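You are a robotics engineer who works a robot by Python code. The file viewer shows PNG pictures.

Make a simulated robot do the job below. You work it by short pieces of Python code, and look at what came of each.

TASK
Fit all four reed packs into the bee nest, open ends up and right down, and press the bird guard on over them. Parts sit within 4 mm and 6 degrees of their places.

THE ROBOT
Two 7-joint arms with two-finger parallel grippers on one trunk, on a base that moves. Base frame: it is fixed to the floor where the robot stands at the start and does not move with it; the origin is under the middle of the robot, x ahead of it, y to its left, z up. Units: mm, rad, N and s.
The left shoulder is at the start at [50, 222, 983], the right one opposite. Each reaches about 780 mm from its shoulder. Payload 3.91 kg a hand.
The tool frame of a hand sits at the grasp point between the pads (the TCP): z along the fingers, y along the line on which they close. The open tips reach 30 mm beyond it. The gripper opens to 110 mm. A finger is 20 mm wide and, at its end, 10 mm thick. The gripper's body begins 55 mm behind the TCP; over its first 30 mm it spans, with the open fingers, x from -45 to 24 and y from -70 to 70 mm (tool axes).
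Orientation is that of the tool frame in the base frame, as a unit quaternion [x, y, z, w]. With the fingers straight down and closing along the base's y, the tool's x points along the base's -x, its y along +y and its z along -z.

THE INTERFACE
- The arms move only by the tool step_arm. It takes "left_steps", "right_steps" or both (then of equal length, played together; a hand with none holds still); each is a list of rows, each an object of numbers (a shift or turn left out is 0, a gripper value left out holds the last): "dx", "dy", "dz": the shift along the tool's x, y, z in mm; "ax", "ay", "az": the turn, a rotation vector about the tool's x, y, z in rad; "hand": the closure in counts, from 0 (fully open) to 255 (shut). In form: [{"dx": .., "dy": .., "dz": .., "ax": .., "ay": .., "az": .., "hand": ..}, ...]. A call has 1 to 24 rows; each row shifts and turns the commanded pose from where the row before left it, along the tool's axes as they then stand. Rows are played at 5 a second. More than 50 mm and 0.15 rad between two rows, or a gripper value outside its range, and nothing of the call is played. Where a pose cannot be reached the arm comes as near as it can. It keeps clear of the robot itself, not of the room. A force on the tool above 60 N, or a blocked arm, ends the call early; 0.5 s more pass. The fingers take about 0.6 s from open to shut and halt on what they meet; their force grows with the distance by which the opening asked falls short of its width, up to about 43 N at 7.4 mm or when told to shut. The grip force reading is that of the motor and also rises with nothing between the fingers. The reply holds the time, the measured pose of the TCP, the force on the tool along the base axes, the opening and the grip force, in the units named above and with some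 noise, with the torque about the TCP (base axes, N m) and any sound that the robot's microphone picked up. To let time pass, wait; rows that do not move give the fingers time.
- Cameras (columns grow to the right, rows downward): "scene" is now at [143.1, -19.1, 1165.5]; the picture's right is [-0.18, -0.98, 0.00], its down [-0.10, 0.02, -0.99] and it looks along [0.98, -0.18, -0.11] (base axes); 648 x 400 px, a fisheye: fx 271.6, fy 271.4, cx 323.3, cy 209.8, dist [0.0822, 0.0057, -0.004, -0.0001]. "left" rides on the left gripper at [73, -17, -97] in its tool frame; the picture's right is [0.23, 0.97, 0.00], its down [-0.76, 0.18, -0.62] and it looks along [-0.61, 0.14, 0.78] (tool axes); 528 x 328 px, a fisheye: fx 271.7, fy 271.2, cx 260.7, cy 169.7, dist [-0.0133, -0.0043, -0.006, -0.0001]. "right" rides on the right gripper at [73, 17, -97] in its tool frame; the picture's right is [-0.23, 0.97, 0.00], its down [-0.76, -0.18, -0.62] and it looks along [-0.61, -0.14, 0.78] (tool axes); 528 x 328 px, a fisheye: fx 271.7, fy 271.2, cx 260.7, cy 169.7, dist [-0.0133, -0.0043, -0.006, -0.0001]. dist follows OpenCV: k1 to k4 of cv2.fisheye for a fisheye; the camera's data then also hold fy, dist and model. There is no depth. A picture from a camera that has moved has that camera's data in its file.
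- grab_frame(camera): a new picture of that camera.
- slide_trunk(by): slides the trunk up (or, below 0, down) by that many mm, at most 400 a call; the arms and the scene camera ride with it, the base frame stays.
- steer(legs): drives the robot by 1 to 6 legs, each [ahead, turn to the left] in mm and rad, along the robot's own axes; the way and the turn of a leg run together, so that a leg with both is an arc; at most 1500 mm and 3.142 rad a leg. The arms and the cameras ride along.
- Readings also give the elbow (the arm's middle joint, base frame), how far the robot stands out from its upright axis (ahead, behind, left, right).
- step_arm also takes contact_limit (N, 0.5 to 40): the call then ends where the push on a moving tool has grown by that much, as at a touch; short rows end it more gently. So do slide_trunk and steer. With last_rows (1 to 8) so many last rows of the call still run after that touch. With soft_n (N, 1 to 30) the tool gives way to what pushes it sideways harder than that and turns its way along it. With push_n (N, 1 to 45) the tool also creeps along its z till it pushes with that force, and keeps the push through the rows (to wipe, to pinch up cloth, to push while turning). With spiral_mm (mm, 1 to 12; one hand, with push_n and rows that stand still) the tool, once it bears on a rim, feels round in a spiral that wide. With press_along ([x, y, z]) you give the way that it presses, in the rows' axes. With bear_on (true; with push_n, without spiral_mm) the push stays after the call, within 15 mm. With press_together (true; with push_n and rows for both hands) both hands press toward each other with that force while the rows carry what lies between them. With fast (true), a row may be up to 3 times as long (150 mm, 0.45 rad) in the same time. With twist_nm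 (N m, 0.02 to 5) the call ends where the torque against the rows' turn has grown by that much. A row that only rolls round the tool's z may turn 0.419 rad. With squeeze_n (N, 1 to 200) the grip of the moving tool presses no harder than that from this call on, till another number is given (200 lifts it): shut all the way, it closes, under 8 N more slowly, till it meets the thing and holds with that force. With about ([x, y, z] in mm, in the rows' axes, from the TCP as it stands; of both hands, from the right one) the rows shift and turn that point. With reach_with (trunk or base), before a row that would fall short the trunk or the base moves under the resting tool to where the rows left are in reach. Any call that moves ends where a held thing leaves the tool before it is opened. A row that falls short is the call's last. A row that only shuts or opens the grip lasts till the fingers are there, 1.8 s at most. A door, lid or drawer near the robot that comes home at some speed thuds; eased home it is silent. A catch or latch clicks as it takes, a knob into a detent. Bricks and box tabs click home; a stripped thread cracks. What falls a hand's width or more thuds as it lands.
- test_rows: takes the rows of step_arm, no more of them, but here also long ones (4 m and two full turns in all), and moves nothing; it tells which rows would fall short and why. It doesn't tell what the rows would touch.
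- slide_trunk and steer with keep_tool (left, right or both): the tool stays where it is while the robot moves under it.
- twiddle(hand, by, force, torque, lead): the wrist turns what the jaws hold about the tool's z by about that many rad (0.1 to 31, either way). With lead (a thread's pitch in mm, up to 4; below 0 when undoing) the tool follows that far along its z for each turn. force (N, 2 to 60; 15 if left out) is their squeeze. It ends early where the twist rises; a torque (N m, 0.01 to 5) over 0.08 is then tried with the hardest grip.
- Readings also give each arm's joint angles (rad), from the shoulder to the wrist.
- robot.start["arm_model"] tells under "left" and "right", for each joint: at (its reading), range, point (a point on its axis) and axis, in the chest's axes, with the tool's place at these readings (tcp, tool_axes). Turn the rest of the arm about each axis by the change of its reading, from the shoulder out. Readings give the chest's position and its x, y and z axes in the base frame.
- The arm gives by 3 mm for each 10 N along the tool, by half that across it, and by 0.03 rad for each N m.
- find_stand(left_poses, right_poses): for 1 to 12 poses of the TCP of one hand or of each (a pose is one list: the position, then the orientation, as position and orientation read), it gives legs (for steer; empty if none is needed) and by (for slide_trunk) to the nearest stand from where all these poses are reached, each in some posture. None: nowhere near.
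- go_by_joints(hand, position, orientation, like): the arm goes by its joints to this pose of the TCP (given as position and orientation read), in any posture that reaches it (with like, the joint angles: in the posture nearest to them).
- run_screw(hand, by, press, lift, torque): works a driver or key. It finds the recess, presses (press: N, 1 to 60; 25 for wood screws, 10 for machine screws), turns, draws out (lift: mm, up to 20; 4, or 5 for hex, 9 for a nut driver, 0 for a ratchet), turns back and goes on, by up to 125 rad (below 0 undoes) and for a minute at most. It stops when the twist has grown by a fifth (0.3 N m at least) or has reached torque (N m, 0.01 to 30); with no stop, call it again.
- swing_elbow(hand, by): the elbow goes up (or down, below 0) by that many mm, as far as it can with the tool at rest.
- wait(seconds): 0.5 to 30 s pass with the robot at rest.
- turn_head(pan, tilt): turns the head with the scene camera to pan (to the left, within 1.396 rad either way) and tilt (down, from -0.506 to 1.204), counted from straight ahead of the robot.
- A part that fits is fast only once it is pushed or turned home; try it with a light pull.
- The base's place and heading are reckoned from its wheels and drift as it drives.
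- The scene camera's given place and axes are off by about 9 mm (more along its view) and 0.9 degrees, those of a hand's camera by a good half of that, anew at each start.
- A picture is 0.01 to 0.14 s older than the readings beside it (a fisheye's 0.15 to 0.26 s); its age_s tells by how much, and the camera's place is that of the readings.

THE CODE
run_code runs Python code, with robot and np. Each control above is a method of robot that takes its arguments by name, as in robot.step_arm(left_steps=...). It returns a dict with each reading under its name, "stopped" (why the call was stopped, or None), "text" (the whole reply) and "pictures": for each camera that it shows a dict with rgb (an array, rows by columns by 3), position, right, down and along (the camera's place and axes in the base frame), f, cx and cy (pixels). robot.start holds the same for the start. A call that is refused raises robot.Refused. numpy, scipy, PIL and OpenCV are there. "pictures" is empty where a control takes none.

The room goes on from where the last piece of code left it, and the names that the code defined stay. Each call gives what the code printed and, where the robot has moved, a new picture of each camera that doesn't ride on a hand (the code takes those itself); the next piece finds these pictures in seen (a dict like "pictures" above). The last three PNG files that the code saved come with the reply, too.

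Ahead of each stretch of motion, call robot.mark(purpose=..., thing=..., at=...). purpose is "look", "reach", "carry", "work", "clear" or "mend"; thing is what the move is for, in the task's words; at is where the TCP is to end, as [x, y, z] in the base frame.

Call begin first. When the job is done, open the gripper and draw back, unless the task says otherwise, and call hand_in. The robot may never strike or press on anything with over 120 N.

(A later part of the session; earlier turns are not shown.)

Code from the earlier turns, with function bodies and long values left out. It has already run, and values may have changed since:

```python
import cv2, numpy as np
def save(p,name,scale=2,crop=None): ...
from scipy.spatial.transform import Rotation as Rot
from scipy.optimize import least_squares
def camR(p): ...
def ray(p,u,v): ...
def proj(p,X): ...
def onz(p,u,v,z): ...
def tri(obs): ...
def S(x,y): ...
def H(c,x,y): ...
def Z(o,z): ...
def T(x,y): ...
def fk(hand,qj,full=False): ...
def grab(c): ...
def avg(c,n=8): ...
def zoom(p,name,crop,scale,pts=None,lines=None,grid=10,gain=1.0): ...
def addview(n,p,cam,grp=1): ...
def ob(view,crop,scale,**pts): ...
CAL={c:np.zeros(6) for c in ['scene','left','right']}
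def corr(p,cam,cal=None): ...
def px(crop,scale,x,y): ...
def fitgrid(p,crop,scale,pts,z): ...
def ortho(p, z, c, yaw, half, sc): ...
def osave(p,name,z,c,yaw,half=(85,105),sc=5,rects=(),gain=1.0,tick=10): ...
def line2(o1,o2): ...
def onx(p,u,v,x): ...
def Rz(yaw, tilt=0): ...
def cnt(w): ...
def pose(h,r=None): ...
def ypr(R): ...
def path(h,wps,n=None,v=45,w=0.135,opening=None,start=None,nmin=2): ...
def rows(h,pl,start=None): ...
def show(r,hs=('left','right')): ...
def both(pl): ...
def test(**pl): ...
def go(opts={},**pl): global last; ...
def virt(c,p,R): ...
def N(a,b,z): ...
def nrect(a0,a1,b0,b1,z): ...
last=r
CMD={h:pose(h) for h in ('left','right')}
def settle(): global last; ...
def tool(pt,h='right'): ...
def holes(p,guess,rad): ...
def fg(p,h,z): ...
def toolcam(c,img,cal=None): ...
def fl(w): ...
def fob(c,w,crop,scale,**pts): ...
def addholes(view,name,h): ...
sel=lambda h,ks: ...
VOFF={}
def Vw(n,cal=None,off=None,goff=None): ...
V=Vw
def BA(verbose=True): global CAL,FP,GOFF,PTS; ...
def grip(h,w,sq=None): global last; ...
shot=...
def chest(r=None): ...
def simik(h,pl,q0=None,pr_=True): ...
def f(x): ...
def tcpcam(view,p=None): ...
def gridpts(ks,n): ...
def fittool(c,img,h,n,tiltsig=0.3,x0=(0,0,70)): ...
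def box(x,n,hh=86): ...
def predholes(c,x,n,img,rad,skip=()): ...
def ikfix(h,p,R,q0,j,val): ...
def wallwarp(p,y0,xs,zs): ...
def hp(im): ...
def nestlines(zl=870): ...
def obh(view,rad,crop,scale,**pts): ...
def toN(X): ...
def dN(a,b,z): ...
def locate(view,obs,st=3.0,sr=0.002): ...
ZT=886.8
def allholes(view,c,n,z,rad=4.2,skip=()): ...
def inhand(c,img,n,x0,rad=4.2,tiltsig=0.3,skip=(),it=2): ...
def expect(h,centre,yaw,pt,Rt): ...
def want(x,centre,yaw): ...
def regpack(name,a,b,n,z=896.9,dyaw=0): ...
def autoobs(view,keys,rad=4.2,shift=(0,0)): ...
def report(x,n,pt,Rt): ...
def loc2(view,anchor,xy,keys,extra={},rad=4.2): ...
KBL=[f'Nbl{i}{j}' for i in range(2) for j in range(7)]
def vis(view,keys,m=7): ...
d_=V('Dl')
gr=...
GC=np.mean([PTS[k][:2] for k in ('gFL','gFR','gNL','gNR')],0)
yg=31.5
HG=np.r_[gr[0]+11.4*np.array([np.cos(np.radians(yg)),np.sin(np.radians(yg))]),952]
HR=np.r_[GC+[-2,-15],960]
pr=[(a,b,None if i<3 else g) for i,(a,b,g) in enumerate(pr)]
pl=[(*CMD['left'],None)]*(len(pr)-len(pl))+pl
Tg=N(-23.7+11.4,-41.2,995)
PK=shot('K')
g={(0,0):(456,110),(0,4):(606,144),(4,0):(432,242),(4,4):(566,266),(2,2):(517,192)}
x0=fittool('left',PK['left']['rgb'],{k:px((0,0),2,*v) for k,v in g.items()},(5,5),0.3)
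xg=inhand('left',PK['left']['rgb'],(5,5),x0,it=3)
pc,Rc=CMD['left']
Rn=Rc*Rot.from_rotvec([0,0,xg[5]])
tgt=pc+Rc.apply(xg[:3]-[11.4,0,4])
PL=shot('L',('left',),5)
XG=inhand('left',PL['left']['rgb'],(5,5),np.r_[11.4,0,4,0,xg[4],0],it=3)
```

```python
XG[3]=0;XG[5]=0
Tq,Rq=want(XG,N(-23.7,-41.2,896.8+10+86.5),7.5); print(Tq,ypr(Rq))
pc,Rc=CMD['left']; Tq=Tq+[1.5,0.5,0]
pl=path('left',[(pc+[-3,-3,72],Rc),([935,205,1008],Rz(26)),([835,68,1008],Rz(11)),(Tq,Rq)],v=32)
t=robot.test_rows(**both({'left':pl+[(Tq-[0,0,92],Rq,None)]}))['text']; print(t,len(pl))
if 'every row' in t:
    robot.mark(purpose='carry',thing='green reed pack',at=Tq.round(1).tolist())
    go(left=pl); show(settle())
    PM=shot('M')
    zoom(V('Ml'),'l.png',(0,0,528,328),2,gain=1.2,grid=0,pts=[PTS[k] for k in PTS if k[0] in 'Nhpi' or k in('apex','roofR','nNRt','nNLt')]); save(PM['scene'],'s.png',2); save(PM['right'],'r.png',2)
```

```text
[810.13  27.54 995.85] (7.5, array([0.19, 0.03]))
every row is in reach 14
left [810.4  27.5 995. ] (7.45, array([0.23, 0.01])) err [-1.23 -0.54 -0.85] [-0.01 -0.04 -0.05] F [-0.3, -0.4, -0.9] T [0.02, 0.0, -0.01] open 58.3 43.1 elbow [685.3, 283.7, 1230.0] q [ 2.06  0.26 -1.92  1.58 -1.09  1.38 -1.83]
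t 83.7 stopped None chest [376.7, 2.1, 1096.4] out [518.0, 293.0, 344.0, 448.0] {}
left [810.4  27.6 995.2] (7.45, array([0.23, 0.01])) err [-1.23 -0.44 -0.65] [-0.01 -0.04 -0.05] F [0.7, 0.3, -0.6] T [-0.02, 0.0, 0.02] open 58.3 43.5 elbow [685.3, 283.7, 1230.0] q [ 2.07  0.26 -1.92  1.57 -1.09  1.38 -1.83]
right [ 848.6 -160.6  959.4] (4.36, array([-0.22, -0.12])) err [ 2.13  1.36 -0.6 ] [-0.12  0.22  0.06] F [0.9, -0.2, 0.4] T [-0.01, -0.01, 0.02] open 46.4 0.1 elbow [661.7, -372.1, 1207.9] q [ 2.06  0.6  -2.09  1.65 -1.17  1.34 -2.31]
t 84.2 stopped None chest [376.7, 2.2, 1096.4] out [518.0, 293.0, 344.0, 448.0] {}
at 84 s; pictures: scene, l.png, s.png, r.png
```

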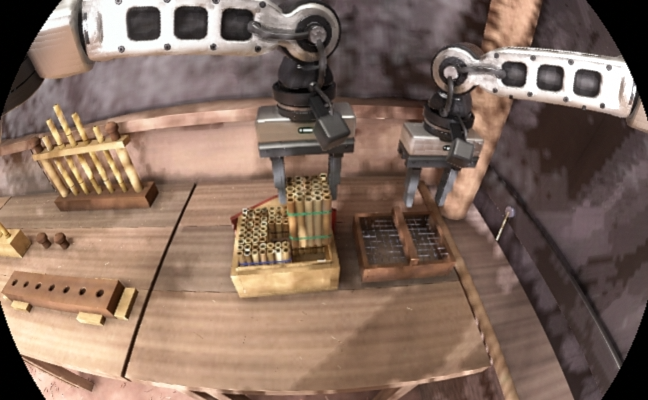

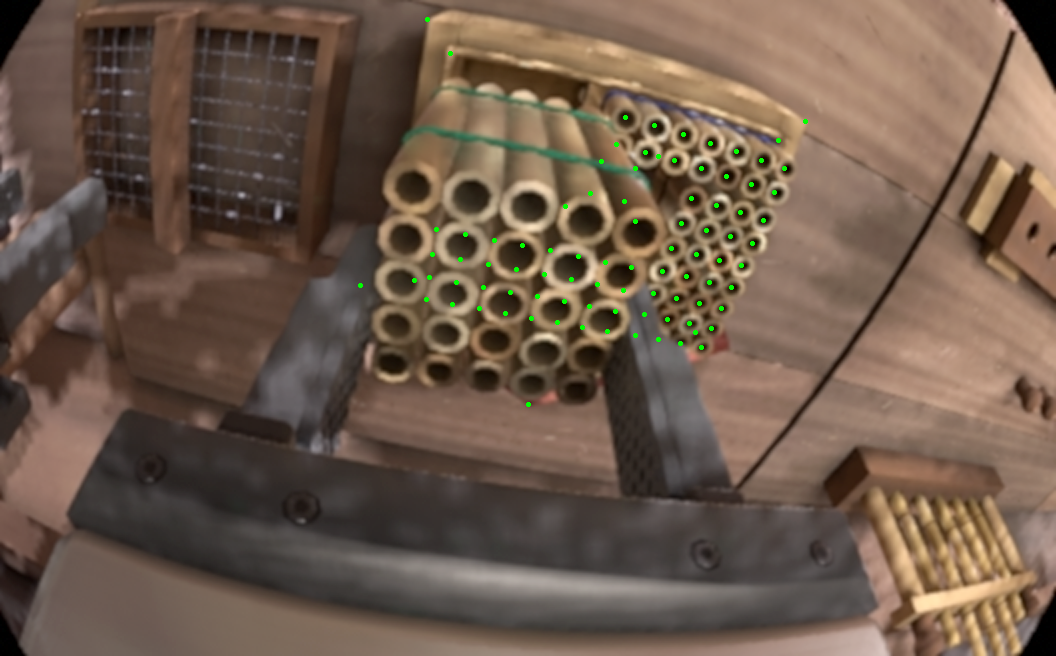

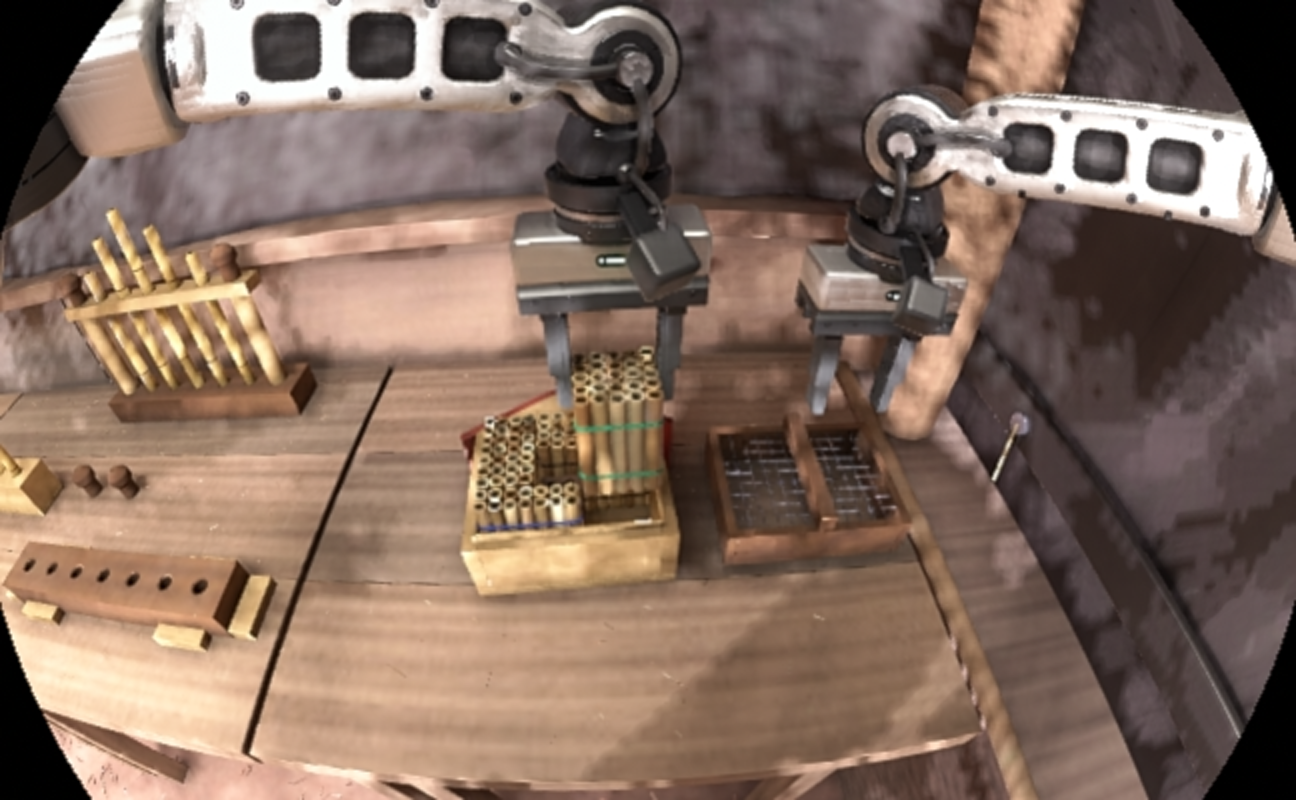

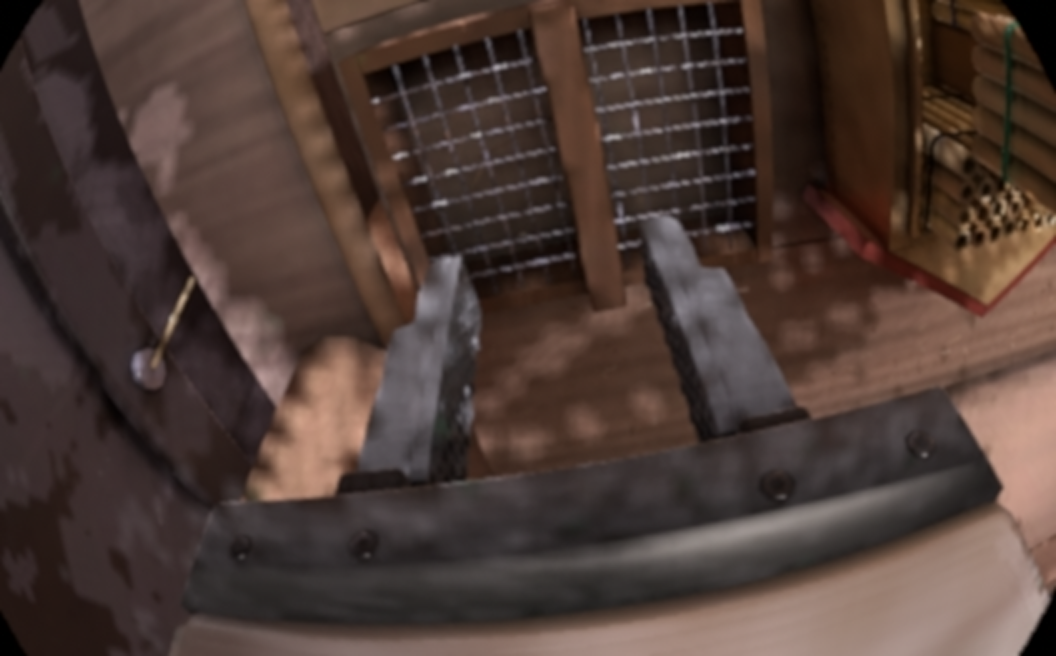

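```python
ks=[k for k in KBL if k!='Nbl10']+[f'Nbr{i}{j}' for i in range(5) for j in range(4) if not(j==0 and i>3)]
pt,Rt=loc2('Ml','Nbl00',(625,117),ks,dict(iNR=(452,55),nNLt=(806,121)))
XG2=inhand('left',PM['left']['rgb'],(5,5),XG); Lb=report(XG2,(5,5),pt,Rt)
zoom(V('Ml'),'l.png',(190,0,410,140),4.8,gain=1.3,grid=20,lines=[nrect(-54.5,54.5,-71.7,73.2,872),nrect(-54.1,-31.6,-10.4,72.1,896.9),Lb[1],Lb[3]],pts=[PTS[k] for k in ks])
zoom(V('Ms'),'s.png',(220,160,350,305),6.5,lines=[nrect(-54.5,54.5,-71.7,73.2,872),nrect(-54.1,-31.6,-10.4,72.1,896.9)]+Lb,gain=1.1)
```

```text
shift [-0.14 -0.32]
view offset [-0.21 -0.47  0.02] [ 0.01 -0.03 -0.09] res {'Nbl00': [0.3, -0.2], 'Nbl01': [0.1, -0.4], 'Nbl02': [0.1, -0.0], 'Nbl03': [0.2, 0.2], 'Nbl04': [-0.2, 0.2], 'Nbl05': [-0.3, 0.1], 'Nbl06': [-0.6, 0.2], 'Nbl11': [0.1, -0.1], 'Nbl12': [-0.0, -0.3], 'Nbl13': [-0.0, -0.1], 'Nbl14': [0.1, 0.5], 'Nbl15': [-0.5, -0.0], 'Nbl16': [-0.6, -0.2], 'Nbr00': [-0.3, -0.3], 'Nbr01': [-0.1, -0.5], 'Nbr02': [-0.0, -0.1], 'Nbr03': [0.2, 0.6], 'Nbr10': [0.4, 0.4], 'Nbr11': [-0.2, -0.2], 'Nbr12': [0.0, 0.3], 'Nbr13': [0.4, -0.0], 'Nbr20': [0.0, -0.2], 'Nbr21': [-0.1, -0.3], 'Nbr22': [0.1, -0.0], 'Nbr23': [-0.2, 0.2], 'Nbr30': [0.2, 0.5], 'Nbr31': [0.0, 0.5], 'Nbr32': [-0.1, -0.6], 'Nbr33': [0.2, -0.2], 'Nbr41': [0.2, 0.1], 'Nbr42': [0.3, 0.5], 'Nbr43': [0.1, 0.1], 'iNR': [-0.1, -0.7], 'nNLt': [-0.1, 0.3]}
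view offset [-0.21 -0.47  0.02] [ 0.01 -0.03 -0.09] res {'Nbl00': [0.3, -0.2], 'Nbl01': [0.1, -0.4], 'Nbl02': [0.1, -0.0], 'Nbl03': [0.2, 0.2], 'Nbl04': [-0.2, 0.2], 'Nbl05': [-0.3, 0.1], 'Nbl06': [-0.6, 0.2], 'Nbl11': [0.1, -0.1], 'Nbl12': [-0.0, -0.3], 'Nbl13': [-0.0, -0.1], 'Nbl14': [0.1, 0.5], 'Nbl15': [-0.5, -0.0], 'Nbl16': [-0.6, -0.2], 'Nbr00': [-0.3, -0.3], 'Nbr01': [-0.1, -0.5], 'Nbr02': [-0.0, -0.1], 'Nbr03': [0.2, 0.6], 'Nbr10': [0.4, 0.4], 'Nbr11': [-0.2, -0.2], 'Nbr12': [0.0, 0.3], 'Nbr13': [0.4, -0.0], 'Nbr20': [0.0, -0.2], 'Nbr21': [-0.1, -0.3], 'Nbr22': [0.1, -0.0], 'Nbr23': [-0.2, 0.2], 'Nbr30': [0.2, 0.5], 'Nbr31': [0.0, 0.5], 'Nbr32': [-0.1, -0.6], 'Nbr33': [0.2, -0.2], 'Nbr41': [0.2, 0.1], 'Nbr42': [0.3, 0.5], 'Nbr43': [0.1, 0.1], 'iNR': [-0.1, -0.7], 'nNLt': [-0.1, 0.3]}
tcp [-11.13 -42.59 995.3 ] (7.17, array([0.19, 0.11])) reading [-11.89 -41.36 995.2 ] cmd [-10.61 -41.08 995.85]
in tool [11.62  0.18  2.37] [ 0.15  0.22 -0.28] rms px 0.58
[[-52.0, -13.1, 992.9], [-52.0, -71.6, 992.9], [6.5, -71.6, 992.9], [6.5, -13.1, 992.8]] centre [-22.74 -42.33 992.89]
[[-52.0, -13.2, 906.4], [-52.1, -71.7, 906.4], [6.4, -71.7, 906.4], [6.5, -13.2, 906.3]] centre [-22.78 -42.44 906.39]
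at 84 s; pictures: l.png, s.png
```

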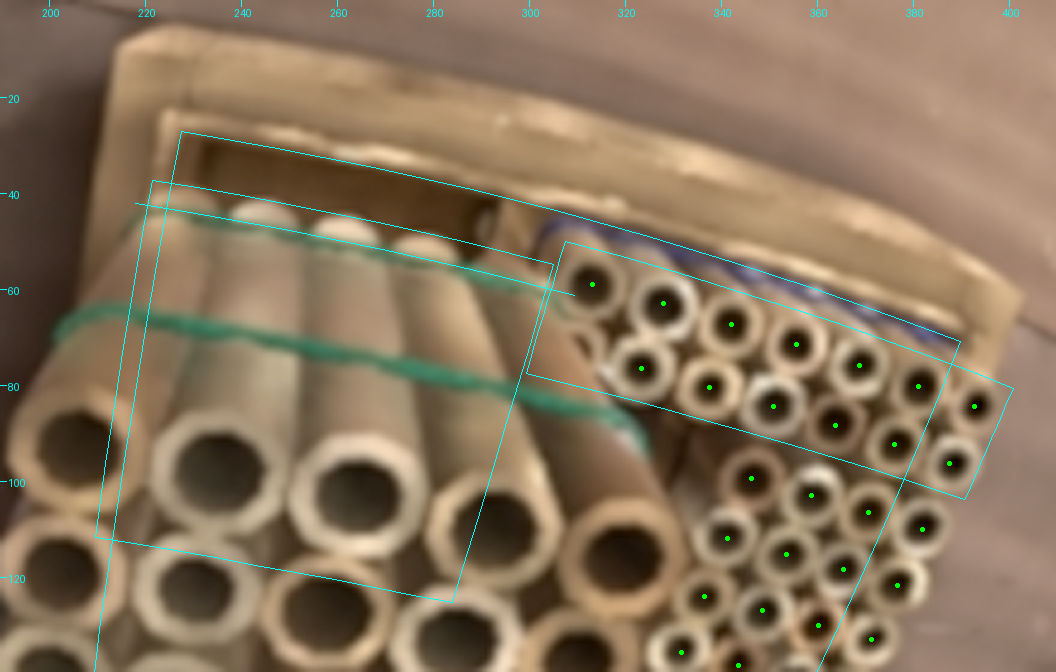

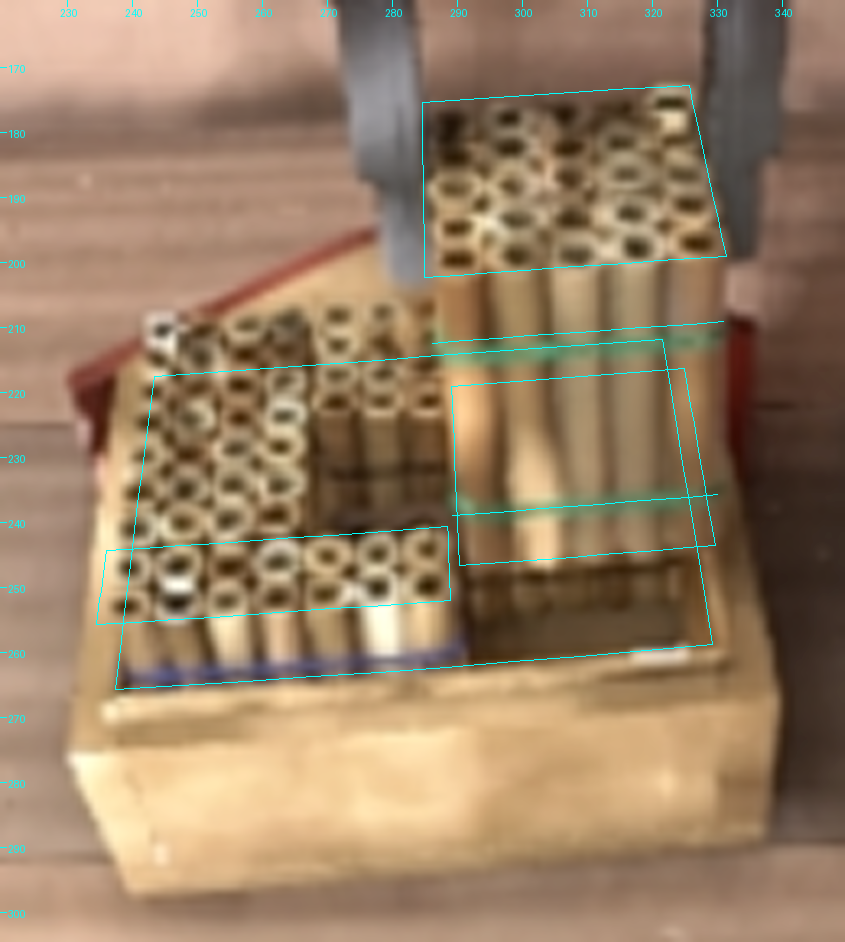

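```python
pc,Rc=CMD['left']; Rn=Rot.from_euler('z',0.1,degrees=True)*Rc
tgt=pc+dN(-0.7,1.2,-90.3)
robot.mark(purpose='carry',thing='green reed pack',at=tgt.round(1).tolist())
pl=path('left',[(pc+dN(-1.6,0.5,-6),Rn),(pc+dN(-1.5,0.7,-15),Rn),(pc+dN(-0.7,1.3,-29),Rn),(tgt,Rn)],v=5.5)
go({'contact_limit':6},left=pl); show(settle(),('left',)); print(last['left_mean force'])
PN=shot('N',('left','scene'),6)
zoom(V('Nl'),'l.png',(0,0,528,328),2,gain=1.2,grid=0,pts=[PTS[k] for k in PTS if k[0] in 'N']); zoom(V('Ns'),'s.png',(220,160,350,305),6,gain=1.1)
```

```text
left [809.9  28.7 905.1] (7.45, array([0.23, 0.01])) err [-0.88 -0.44 -0.45] [-0.01 -0.04 -0.15] F [-0.7, -1.6, 0.4] T [-0.03, 0.02, 0.04] open 58.3 42.9 elbow [703.1, 279.3, 1194.6] q [ 1.93  0.24 -2.02  1.63 -1.23  1.21 -1.77]
t 88.5 stopped None chest [376.3, 1.2, 1098.2] out [518.0, 293.0, 340.0, 449.0] {}
left [809.9  28.8 905.1] (7.45, array([ 0.24, -0.1 ])) err [-0.88 -0.34 -0.45] [-0.12 -0.05 -0.15] F [0.9, -2.2, -0.1] T [-0.06, 0.02, 0.02] open 58.3 42.8 elbow [703.1, 279.3, 1194.6] q [ 1.92  0.24 -2.02  1.63 -1.23  1.21 -1.77]
t 89.0 stopped None chest [376.2, 1.1, 1098.2] out [518.0, 293.0, 341.0, 449.0] {}
[0.0, -1.91, -0.16]
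at 89 s; pictures: scene, l.png, s.png
```

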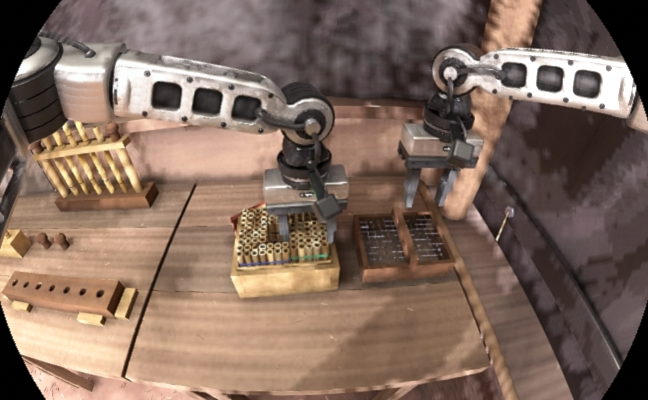

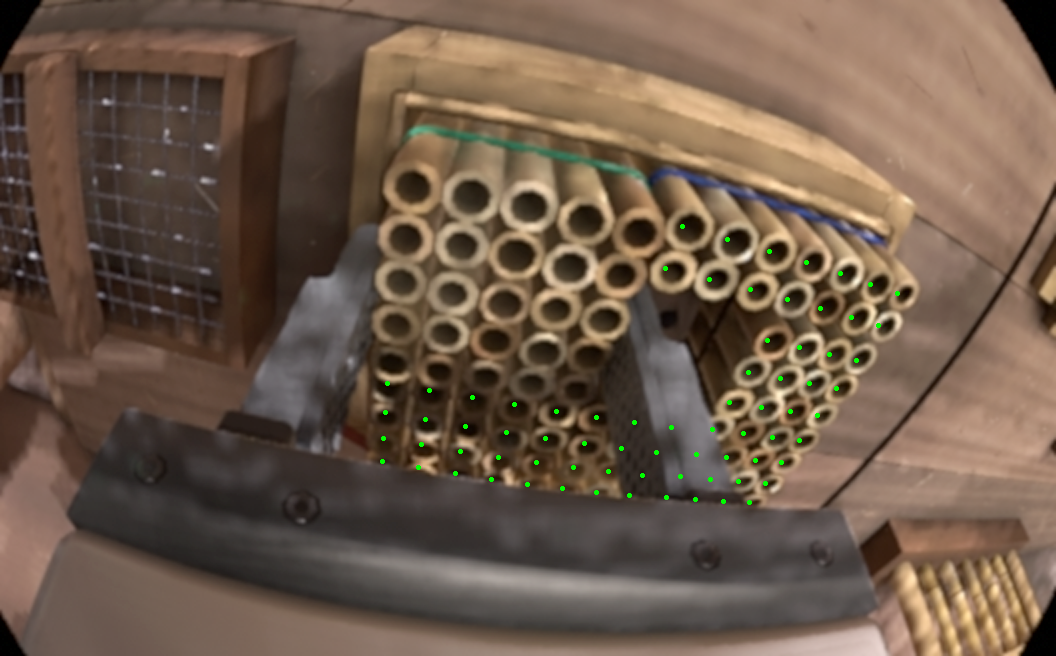

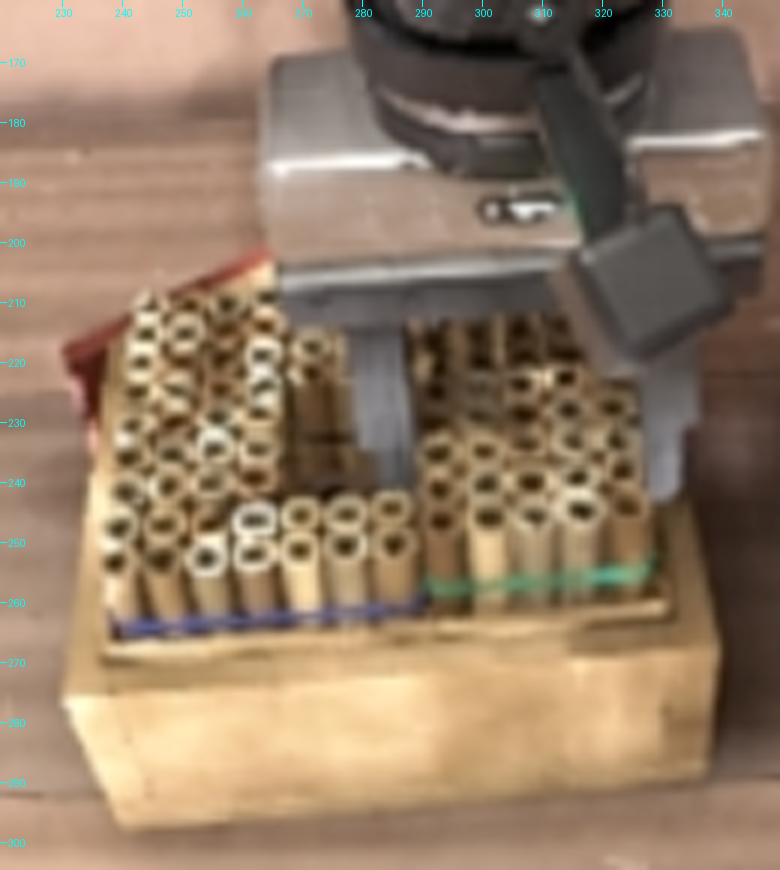

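```python
robot.mark(purpose='clear',thing='green reed pack',at=CMD['left'][0].round(1).tolist())
grip('left',69); settle(); PO=shot('O',('left','scene'),5); save(PO['left'],'l.png',2)
ks=KBL+[f'Nbr{i}{j}' for i in range(3) for j in range(4)]
pt,Rt=loc2('Ol','Nbl00',(688,229),ks)
x=XG2.copy(); x[2]+=6; x=inhand('left',PO['left']['rgb'],(5,5),x,it=3); Lb=report(x,(5,5),pt,Rt)
zoom(V('Os'),'s.png',(220,160,350,305),6,gain=1.1)
zoom(V('Kr'),'r.png',(150,0,410,170),4,gain=1.5,grid=20)
```

```text
left [809.5  30.2 905.6] (7.45, array([ 0.24, -0.1 ])) err [-1.28  1.06  0.05] [-0.12 -0.05 -0.15] F [-0.5, 0.1, -0.3] T [-0.02, 0.04, -0.01] open 69.3 0.0 elbow [704.1, 281.3, 1194.2] q [ 1.93  0.24 -2.04  1.63 -1.22  1.19 -1.77]
t 89.9 stopped None chest [377.1, 0.8, 1100.2] out [518.0, 293.0, 340.0, 448.0] {}
shift [1.97 5.1 ]
view offset [-0.77 -0.99 -1.82] [ 0.09  0.05 -0.04] res {'Nbl00': [0.1, -0.1], 'Nbl01': [-0.5, -0.8], 'Nbl02': [0.2, -0.0], 'Nbl03': [0.2, 0.5], 'Nbl04': [0.2, 0.1], 'Nbl05': [-0.8, -0.2], 'Nbl06': [-0.2, 0.1], 'Nbl10': [-0.6, -1.0], 'Nbl11': [0.1, 0.6], 'Nbl12': [-0.4, -0.2], 'Nbl13': [0.1, 0.5], 'Nbl14': [0.1, 1.4], 'Nbl15': [-0.8, -0.2], 'Nbl16': [-0.4, 1.2], 'Nbr00': [-0.2, -0.5], 'Nbr01': [0.3, -0.2], 'Nbr02': [0.2, 0.2], 'Nbr03': [1.1, 1.3], 'Nbr10': [1.0, 1.5], 'Nbr11': [0.3, 0.0], 'Nbr12': [0.3, -0.7], 'Nbr13': [0.5, 0.9], 'Nbr20': [-0.8, -2.5], 'Nbr21': [0.0, -1.3], 'Nbr22': [-0.1, -0.8], 'Nbr23': [0.3, 0.0]}
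view offset [-0.79 -1.01 -1.8 ] [ 0.09  0.03 -0.02] res {'Nbl00': [0.1, -0.1], 'Nbl01': [-0.5, -0.8], 'Nbl02': [0.2, -0.0], 'Nbl03': [0.2, 0.5], 'Nbl04': [0.1, 0.1], 'Nbl05': [-0.8, -0.2], 'Nbl06': [-0.2, 0.1], 'Nbl10': [-0.6, -1.1], 'Nbl11': [0.1, 0.6], 'Nbl12': [-0.4, -0.3], 'Nbl13': [0.1, 0.5], 'Nbl14': [0.0, 1.4], 'Nbl15': [-0.9, -0.2], 'Nbl16': [-0.4, 1.2], 'Nbr00': [-0.2, -0.5], 'Nbr01': [0.3, -0.3], 'Nbr02': [0.1, 0.2], 'Nbr03': [1.0, 1.2], 'Nbr10': [1.0, 1.5], 'Nbr11': [0.3, -0.0], 'Nbr12': [0.3, -0.7], 'Nbr13': [0.5, 0.9], 'Nbr20': [-0.3, -1.9], 'Nbr21': [0.3, -0.5], 'Nbr22': [-0.1, -0.8], 'Nbr23': [0.2, -0.0]}
tcp [-11.79 -40.05 904.05] (7.29, array([ 0.22, -0.  ])) reading [-12.54 -38.65 905.7 ] cmd [-11.31 -39.88 905.55]
in tool [11.38 -1.39  7.47] [ 0.3   0.3  -0.17] rms px 0.61
[[-52.4, -12.1, 896.4], [-52.4, -70.6, 896.8], [6.1, -70.7, 896.7], [6.1, -12.2, 896.3]] centre [-23.15 -41.4  896.54]
[[-52.5, -12.6, 809.9], [-52.6, -71.1, 810.3], [5.9, -71.2, 810.2], [6.0, -12.7, 809.8]] centre [-23.28 -41.9  810.04]
at 90 s; pictures: scene, l.png, s.png, r.png
```

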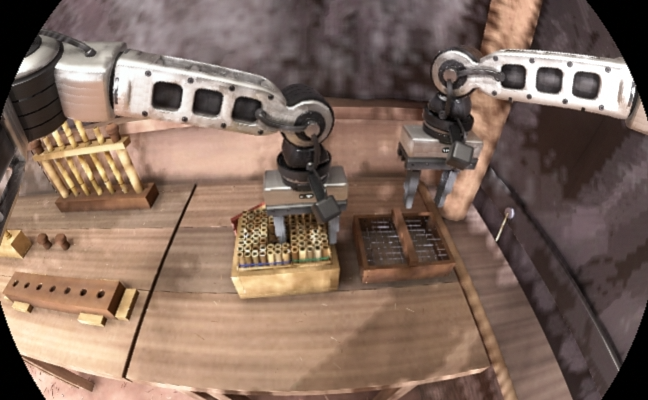

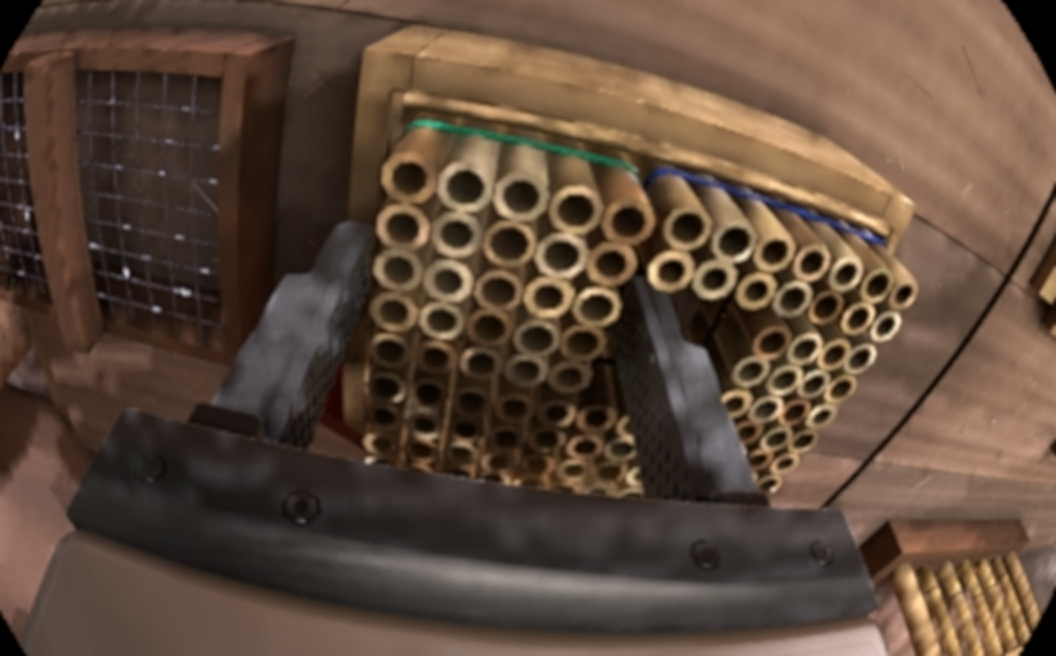

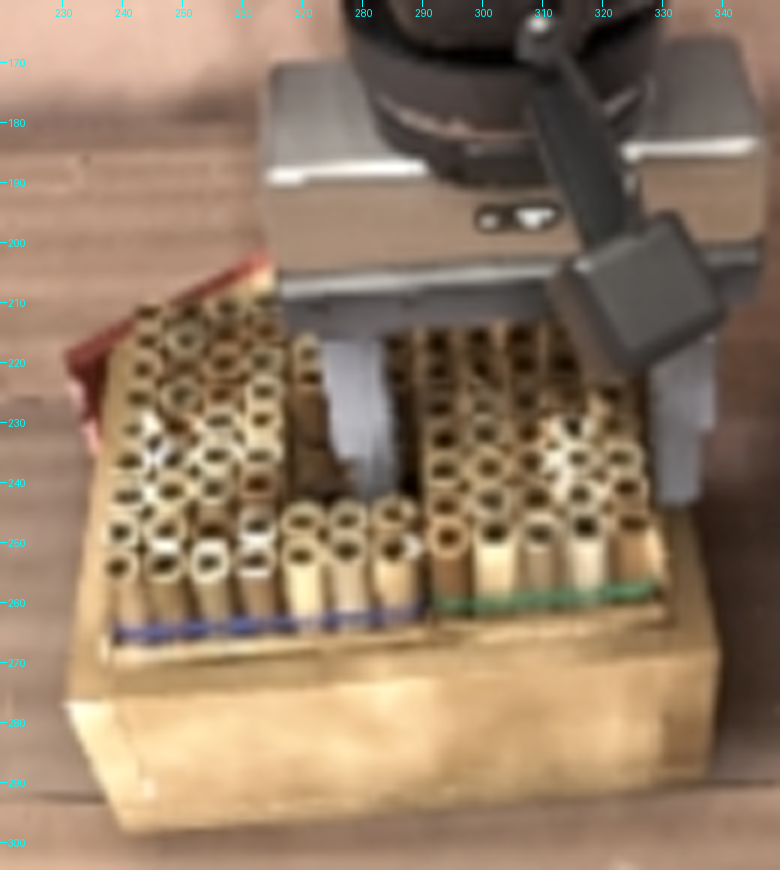

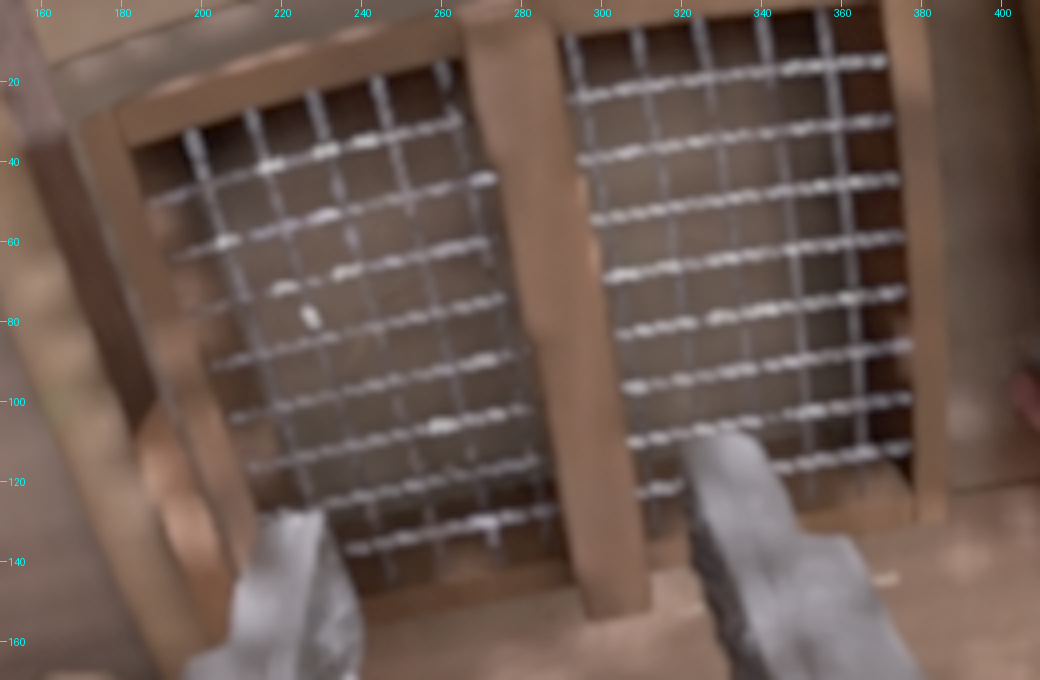

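```python
regpack('Ngr',-23.15,-41.4,(5,5))
zoom(V('Ml'),'l.png',(25,0,195,140),6,gain=1.5,grid=20)
zoom(V('Ks'),'s.png',(345,195,465,290),9,gain=1.5)
zoom(V('6r'),'r.png',(115,0,275,170),6,gain=1.5,grid=20)
```

```text
at 90 s; pictures: l.png, s.png, r.png
```

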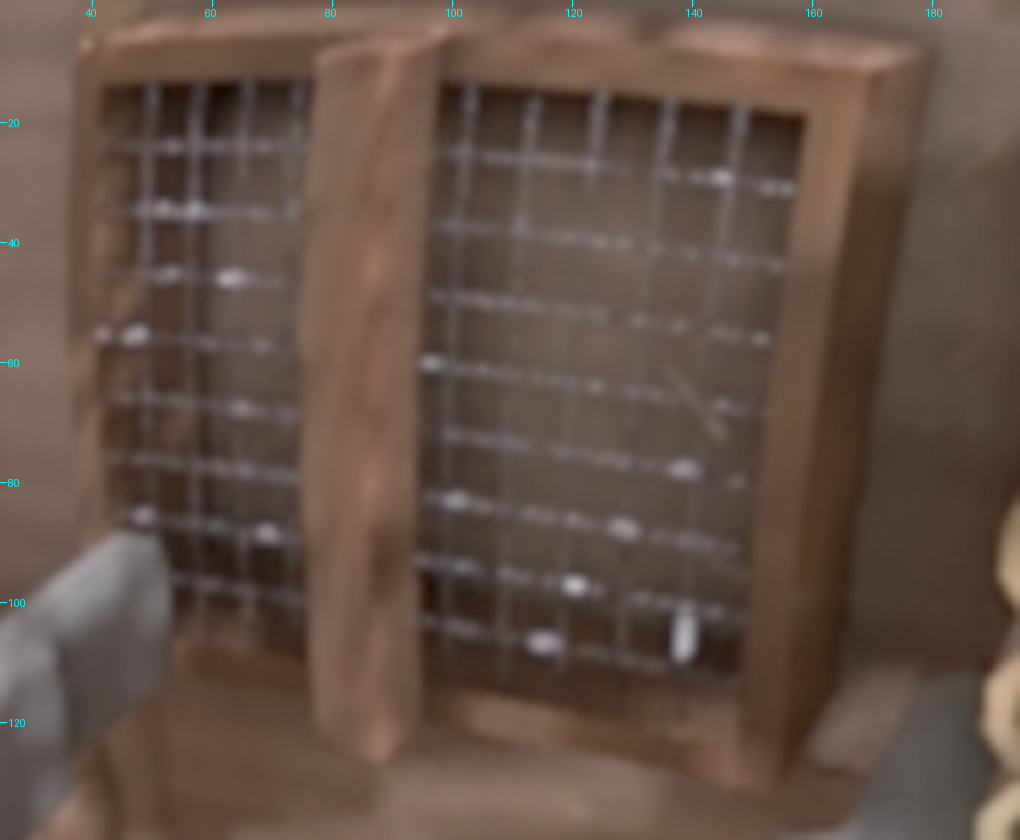

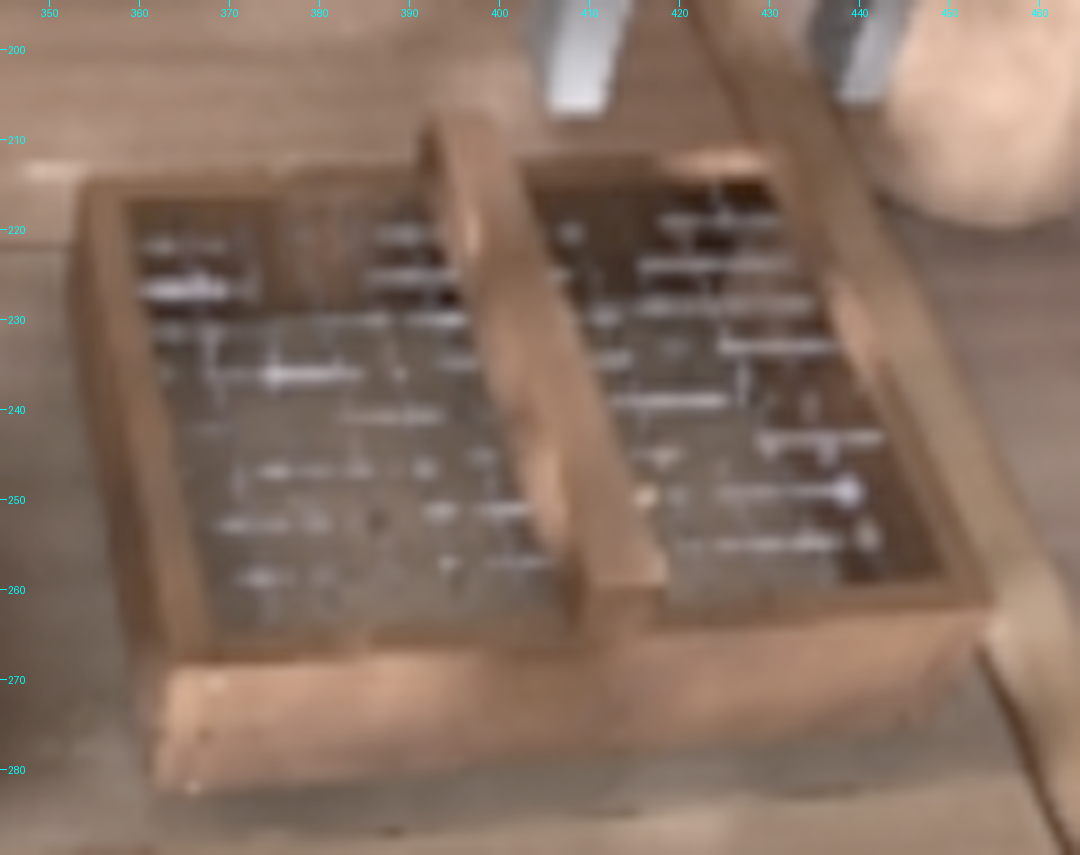

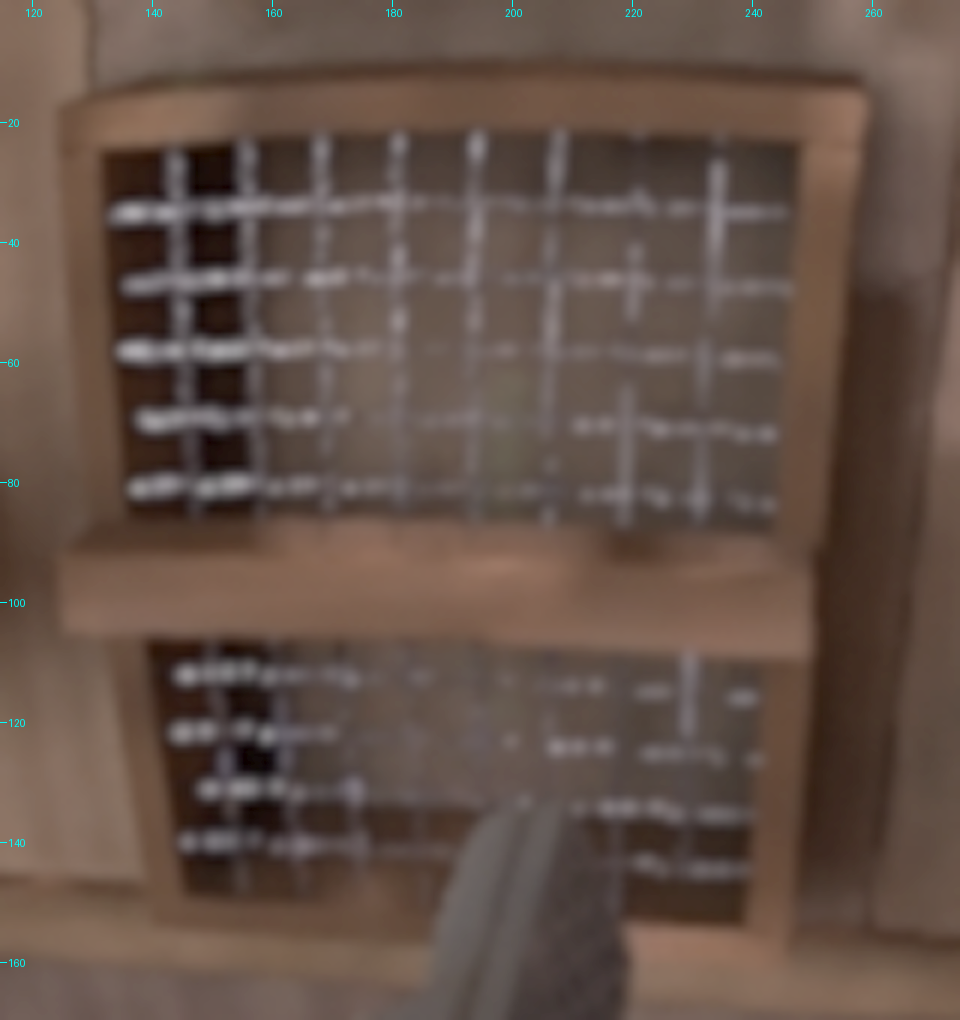

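```python
def gpt(k,g):
    A_,B_,t,zt,hw,zh=g; sa={'N':-1,'F':1}[k[1]]; sb={'R':-1,'L':1}[k[2]]
    return np.array({'o':[sa*A_,sb*B_,zt],'i':[sa*(A_-t),sb*(B_-t),zt],'h':[sa*A_,sb*hw,zh],'b':[sa*A_,sb*B_,0]}[k[0]],float)
GO={'6r':((115,0),6,dict(oNL=(60,108),iNL=(104,153),iFL=(798,142),oFL=(866,95),iNR=(187,897),oNR=(155,925),iFR=(745,927),oFR=(790,950),hNR=(63,633),hNL=(60,562),hFR=(812,660),hFL=(816,575))),
 'Kr':((150,0),4,dict(oNR=(78,120),iNR=(133,150),iFL=(915,495),oFL=(948,522),hFR=(586,620),hFL=(652,612))),
 'Ml':((25,0),6,dict(iNL=(806,115),oNL=(870,70),bNL=(935,48),iNR=(103,85),hNR=(315,60),hNL=(393,62),hFL=(378,762),hFR=(318,745),oFL=(775,790))),
 'Ks':((345,195),9,dict(iFL=(126,202),oFL=(80,180),oNL=(170,675),bNL=(155,790),iNL=(212,642),iNR=(945,575),oNR=(992,610),hNL=(593,588),hNR=(668,585),hFL=(438,118),hFR=(488,115)))}
vs=list(GO)
def f(x,split=False):
    R=Rot.from_euler('z',x[3],degrees=True); out=[];d={}
    for i,v in enumerate(vs):
        crop,sc,pts=GO[v]; off=np.r_[x[10+3*i:13+3*i],0,0,0]+(VOFF['Ml'] if v=='Ml' else 0)
        e_=proj(Vw(v,None,off),R.apply([gpt(k,x[4:10]) for k in pts])+x[:3])-[px(crop,sc,*u) for u in pts.values()]
        out+=[e_.ravel()/.6,x[10+3*i:13+3*i]/(0.5 if v=='Ml' else 1.5)]; d[v]=np.abs(e_).max().round(1)
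    return d if split else np.concatenate(out)
s=least_squares(f,np.r_[GC,800,4.3,67,85,9,42,8,58,np.zeros(12)],loss='soft_l1'); print(s.x[:10],s.x[10:].reshape(-1,3),f(s.x,True))
GX=s.x[:10].copy(); VOFF['Kr']=np.r_[s.x[13:16],0,0,0]
def glines(g,R,c):
    L=[[gpt(t+k,g) for k in ('NL','NR','FR','FL','NL')] for t in 'oihb']; return [R.apply(l)+c for l in L]
GL=glines(GX[4:],Rot.from_euler('z',GX[3],degrees=True),GX[:3])
zoom(V('Kr'),'r.png',(150,0,410,170),4,gain=1.5,grid=20,lines=GL)
zoom(V('Ml'),'l.png',(25,0,195,140),6,gain=1.5,grid=20,lines=GL)
zoom(V('Ol'),'l2.png',(160,0,330,130),6,gain=1.4,grid=20,lines=[nrect(-58,58,-76,76,866),nrect(-54.5,54.5,-72.3,72.8,872),nrect(-66.8,66.8,-84.8,84.8,866)])
```

```text
[ 849.2  -146.89  800.24    4.2    66.72   84.81    8.56   40.54    7.6    57.66] [[ 0.14 -0.68  0.34]
 [ 0.09 -0.37 -0.38]
 [-0.13  0.04 -0.06]
 [ 1.07  0.66  0.61]] {'6r': np.float64(2.9), 'Kr': np.float64(1.2), 'Ml': np.float64(2.2), 'Ks': np.float64(1.4)}
at 90 s; pictures: r.png, l.png, l2.png
```

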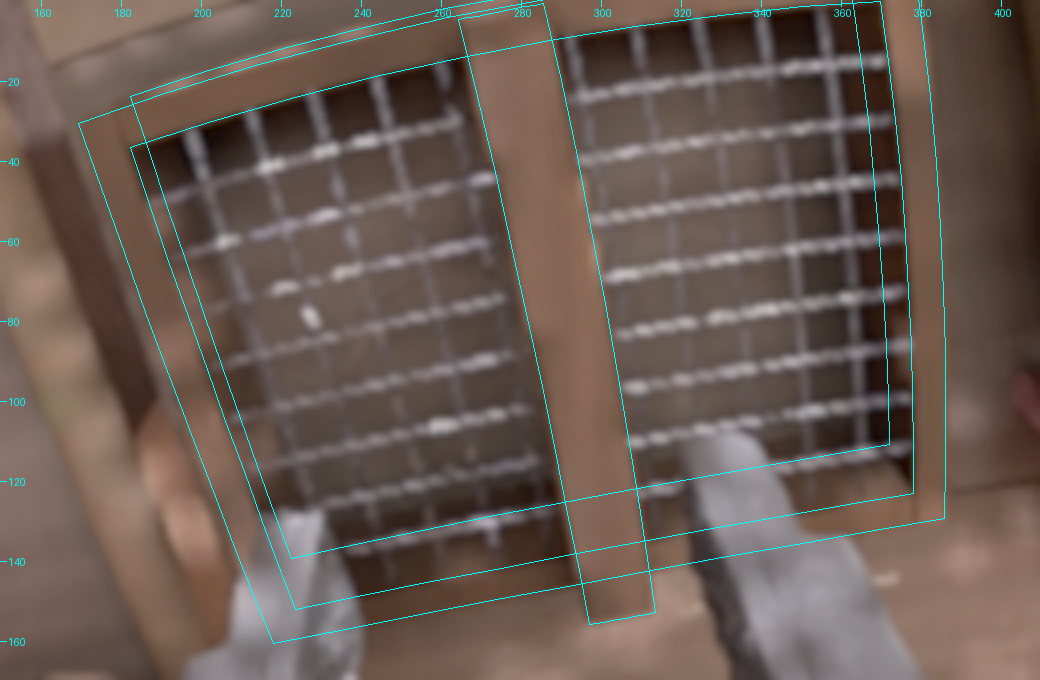

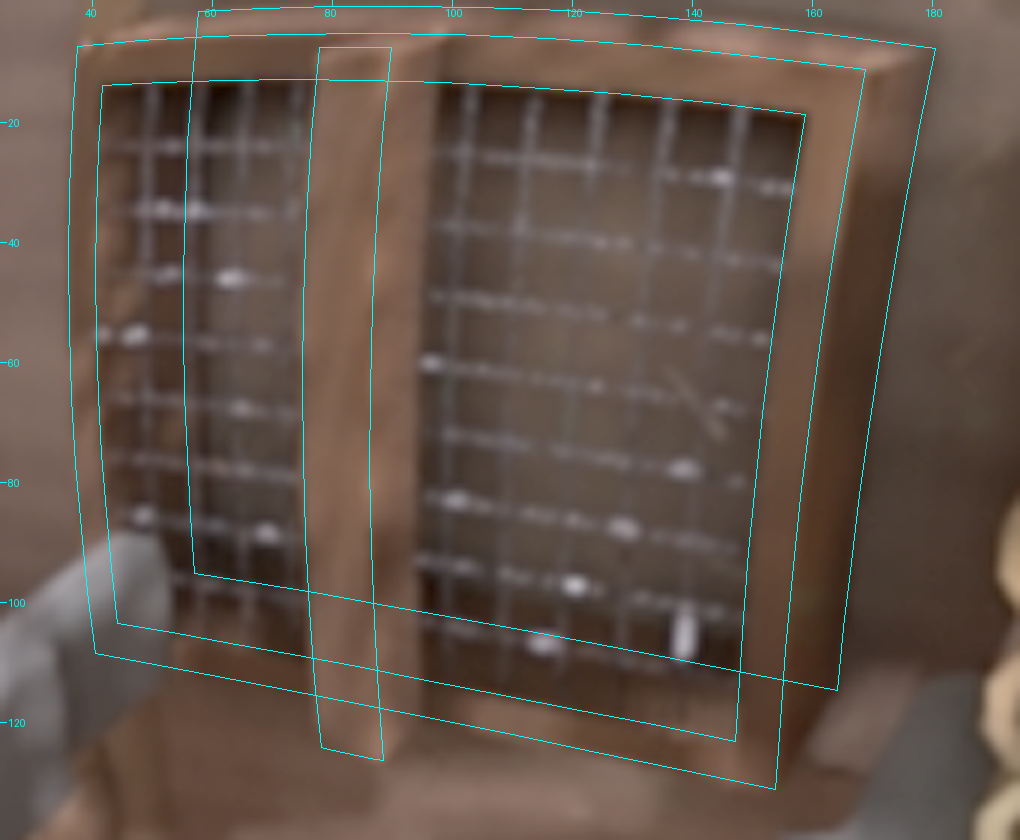

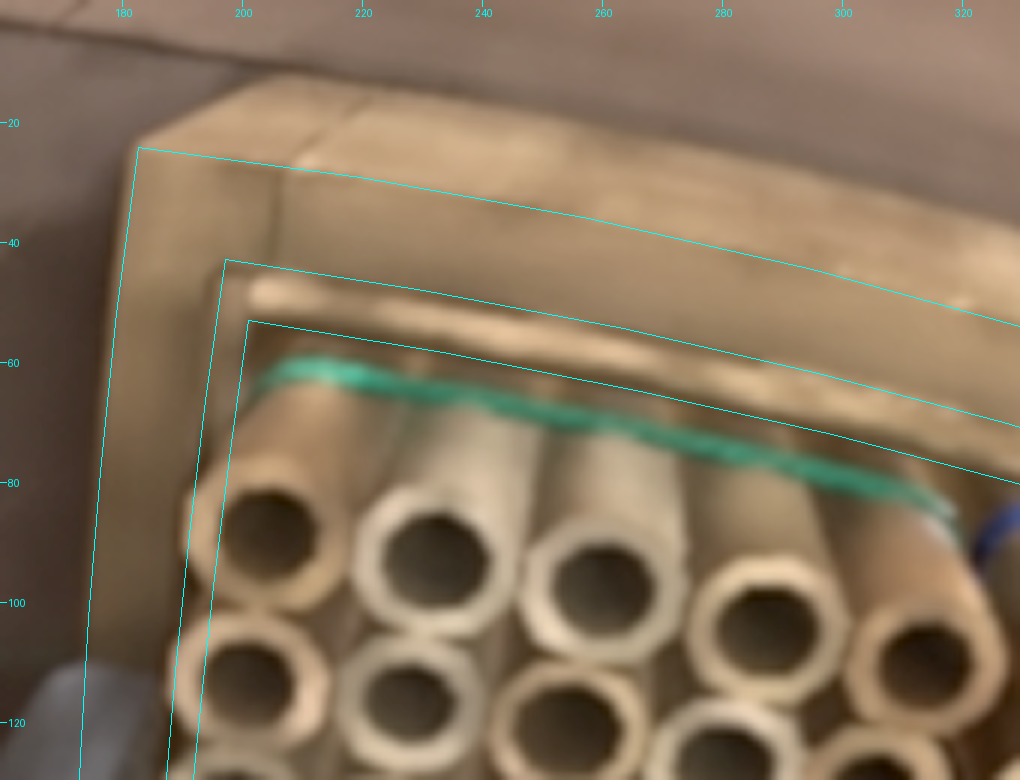

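```python
for i,(p_,R_) in enumerate([([775,280,970],Rz(-15)),([790,270,990],Rz(-10))]):
    v_=virt('left',p_,R_); v_['rgb']=PO['left']['rgb']
    zoom(v_,f'v{i}.png',(0,0,528,328),1.5,lines=[nrect(-67,67,-85,85,866),nrect(-67,67,-85,85,906),nrect(-67,67,-85,85,800)],grid=0)
    print(simik('left',path('left',[(p_,R_)]),pr_=False))
```

```text
[ 2.2   1.04 -2.14  1.96 -1.29  1.45 -2.6 ]
[ 2.2   0.98 -2.1   1.89 -1.24  1.48 -2.52]
at 90 s; pictures: v0.png, v1.png
```

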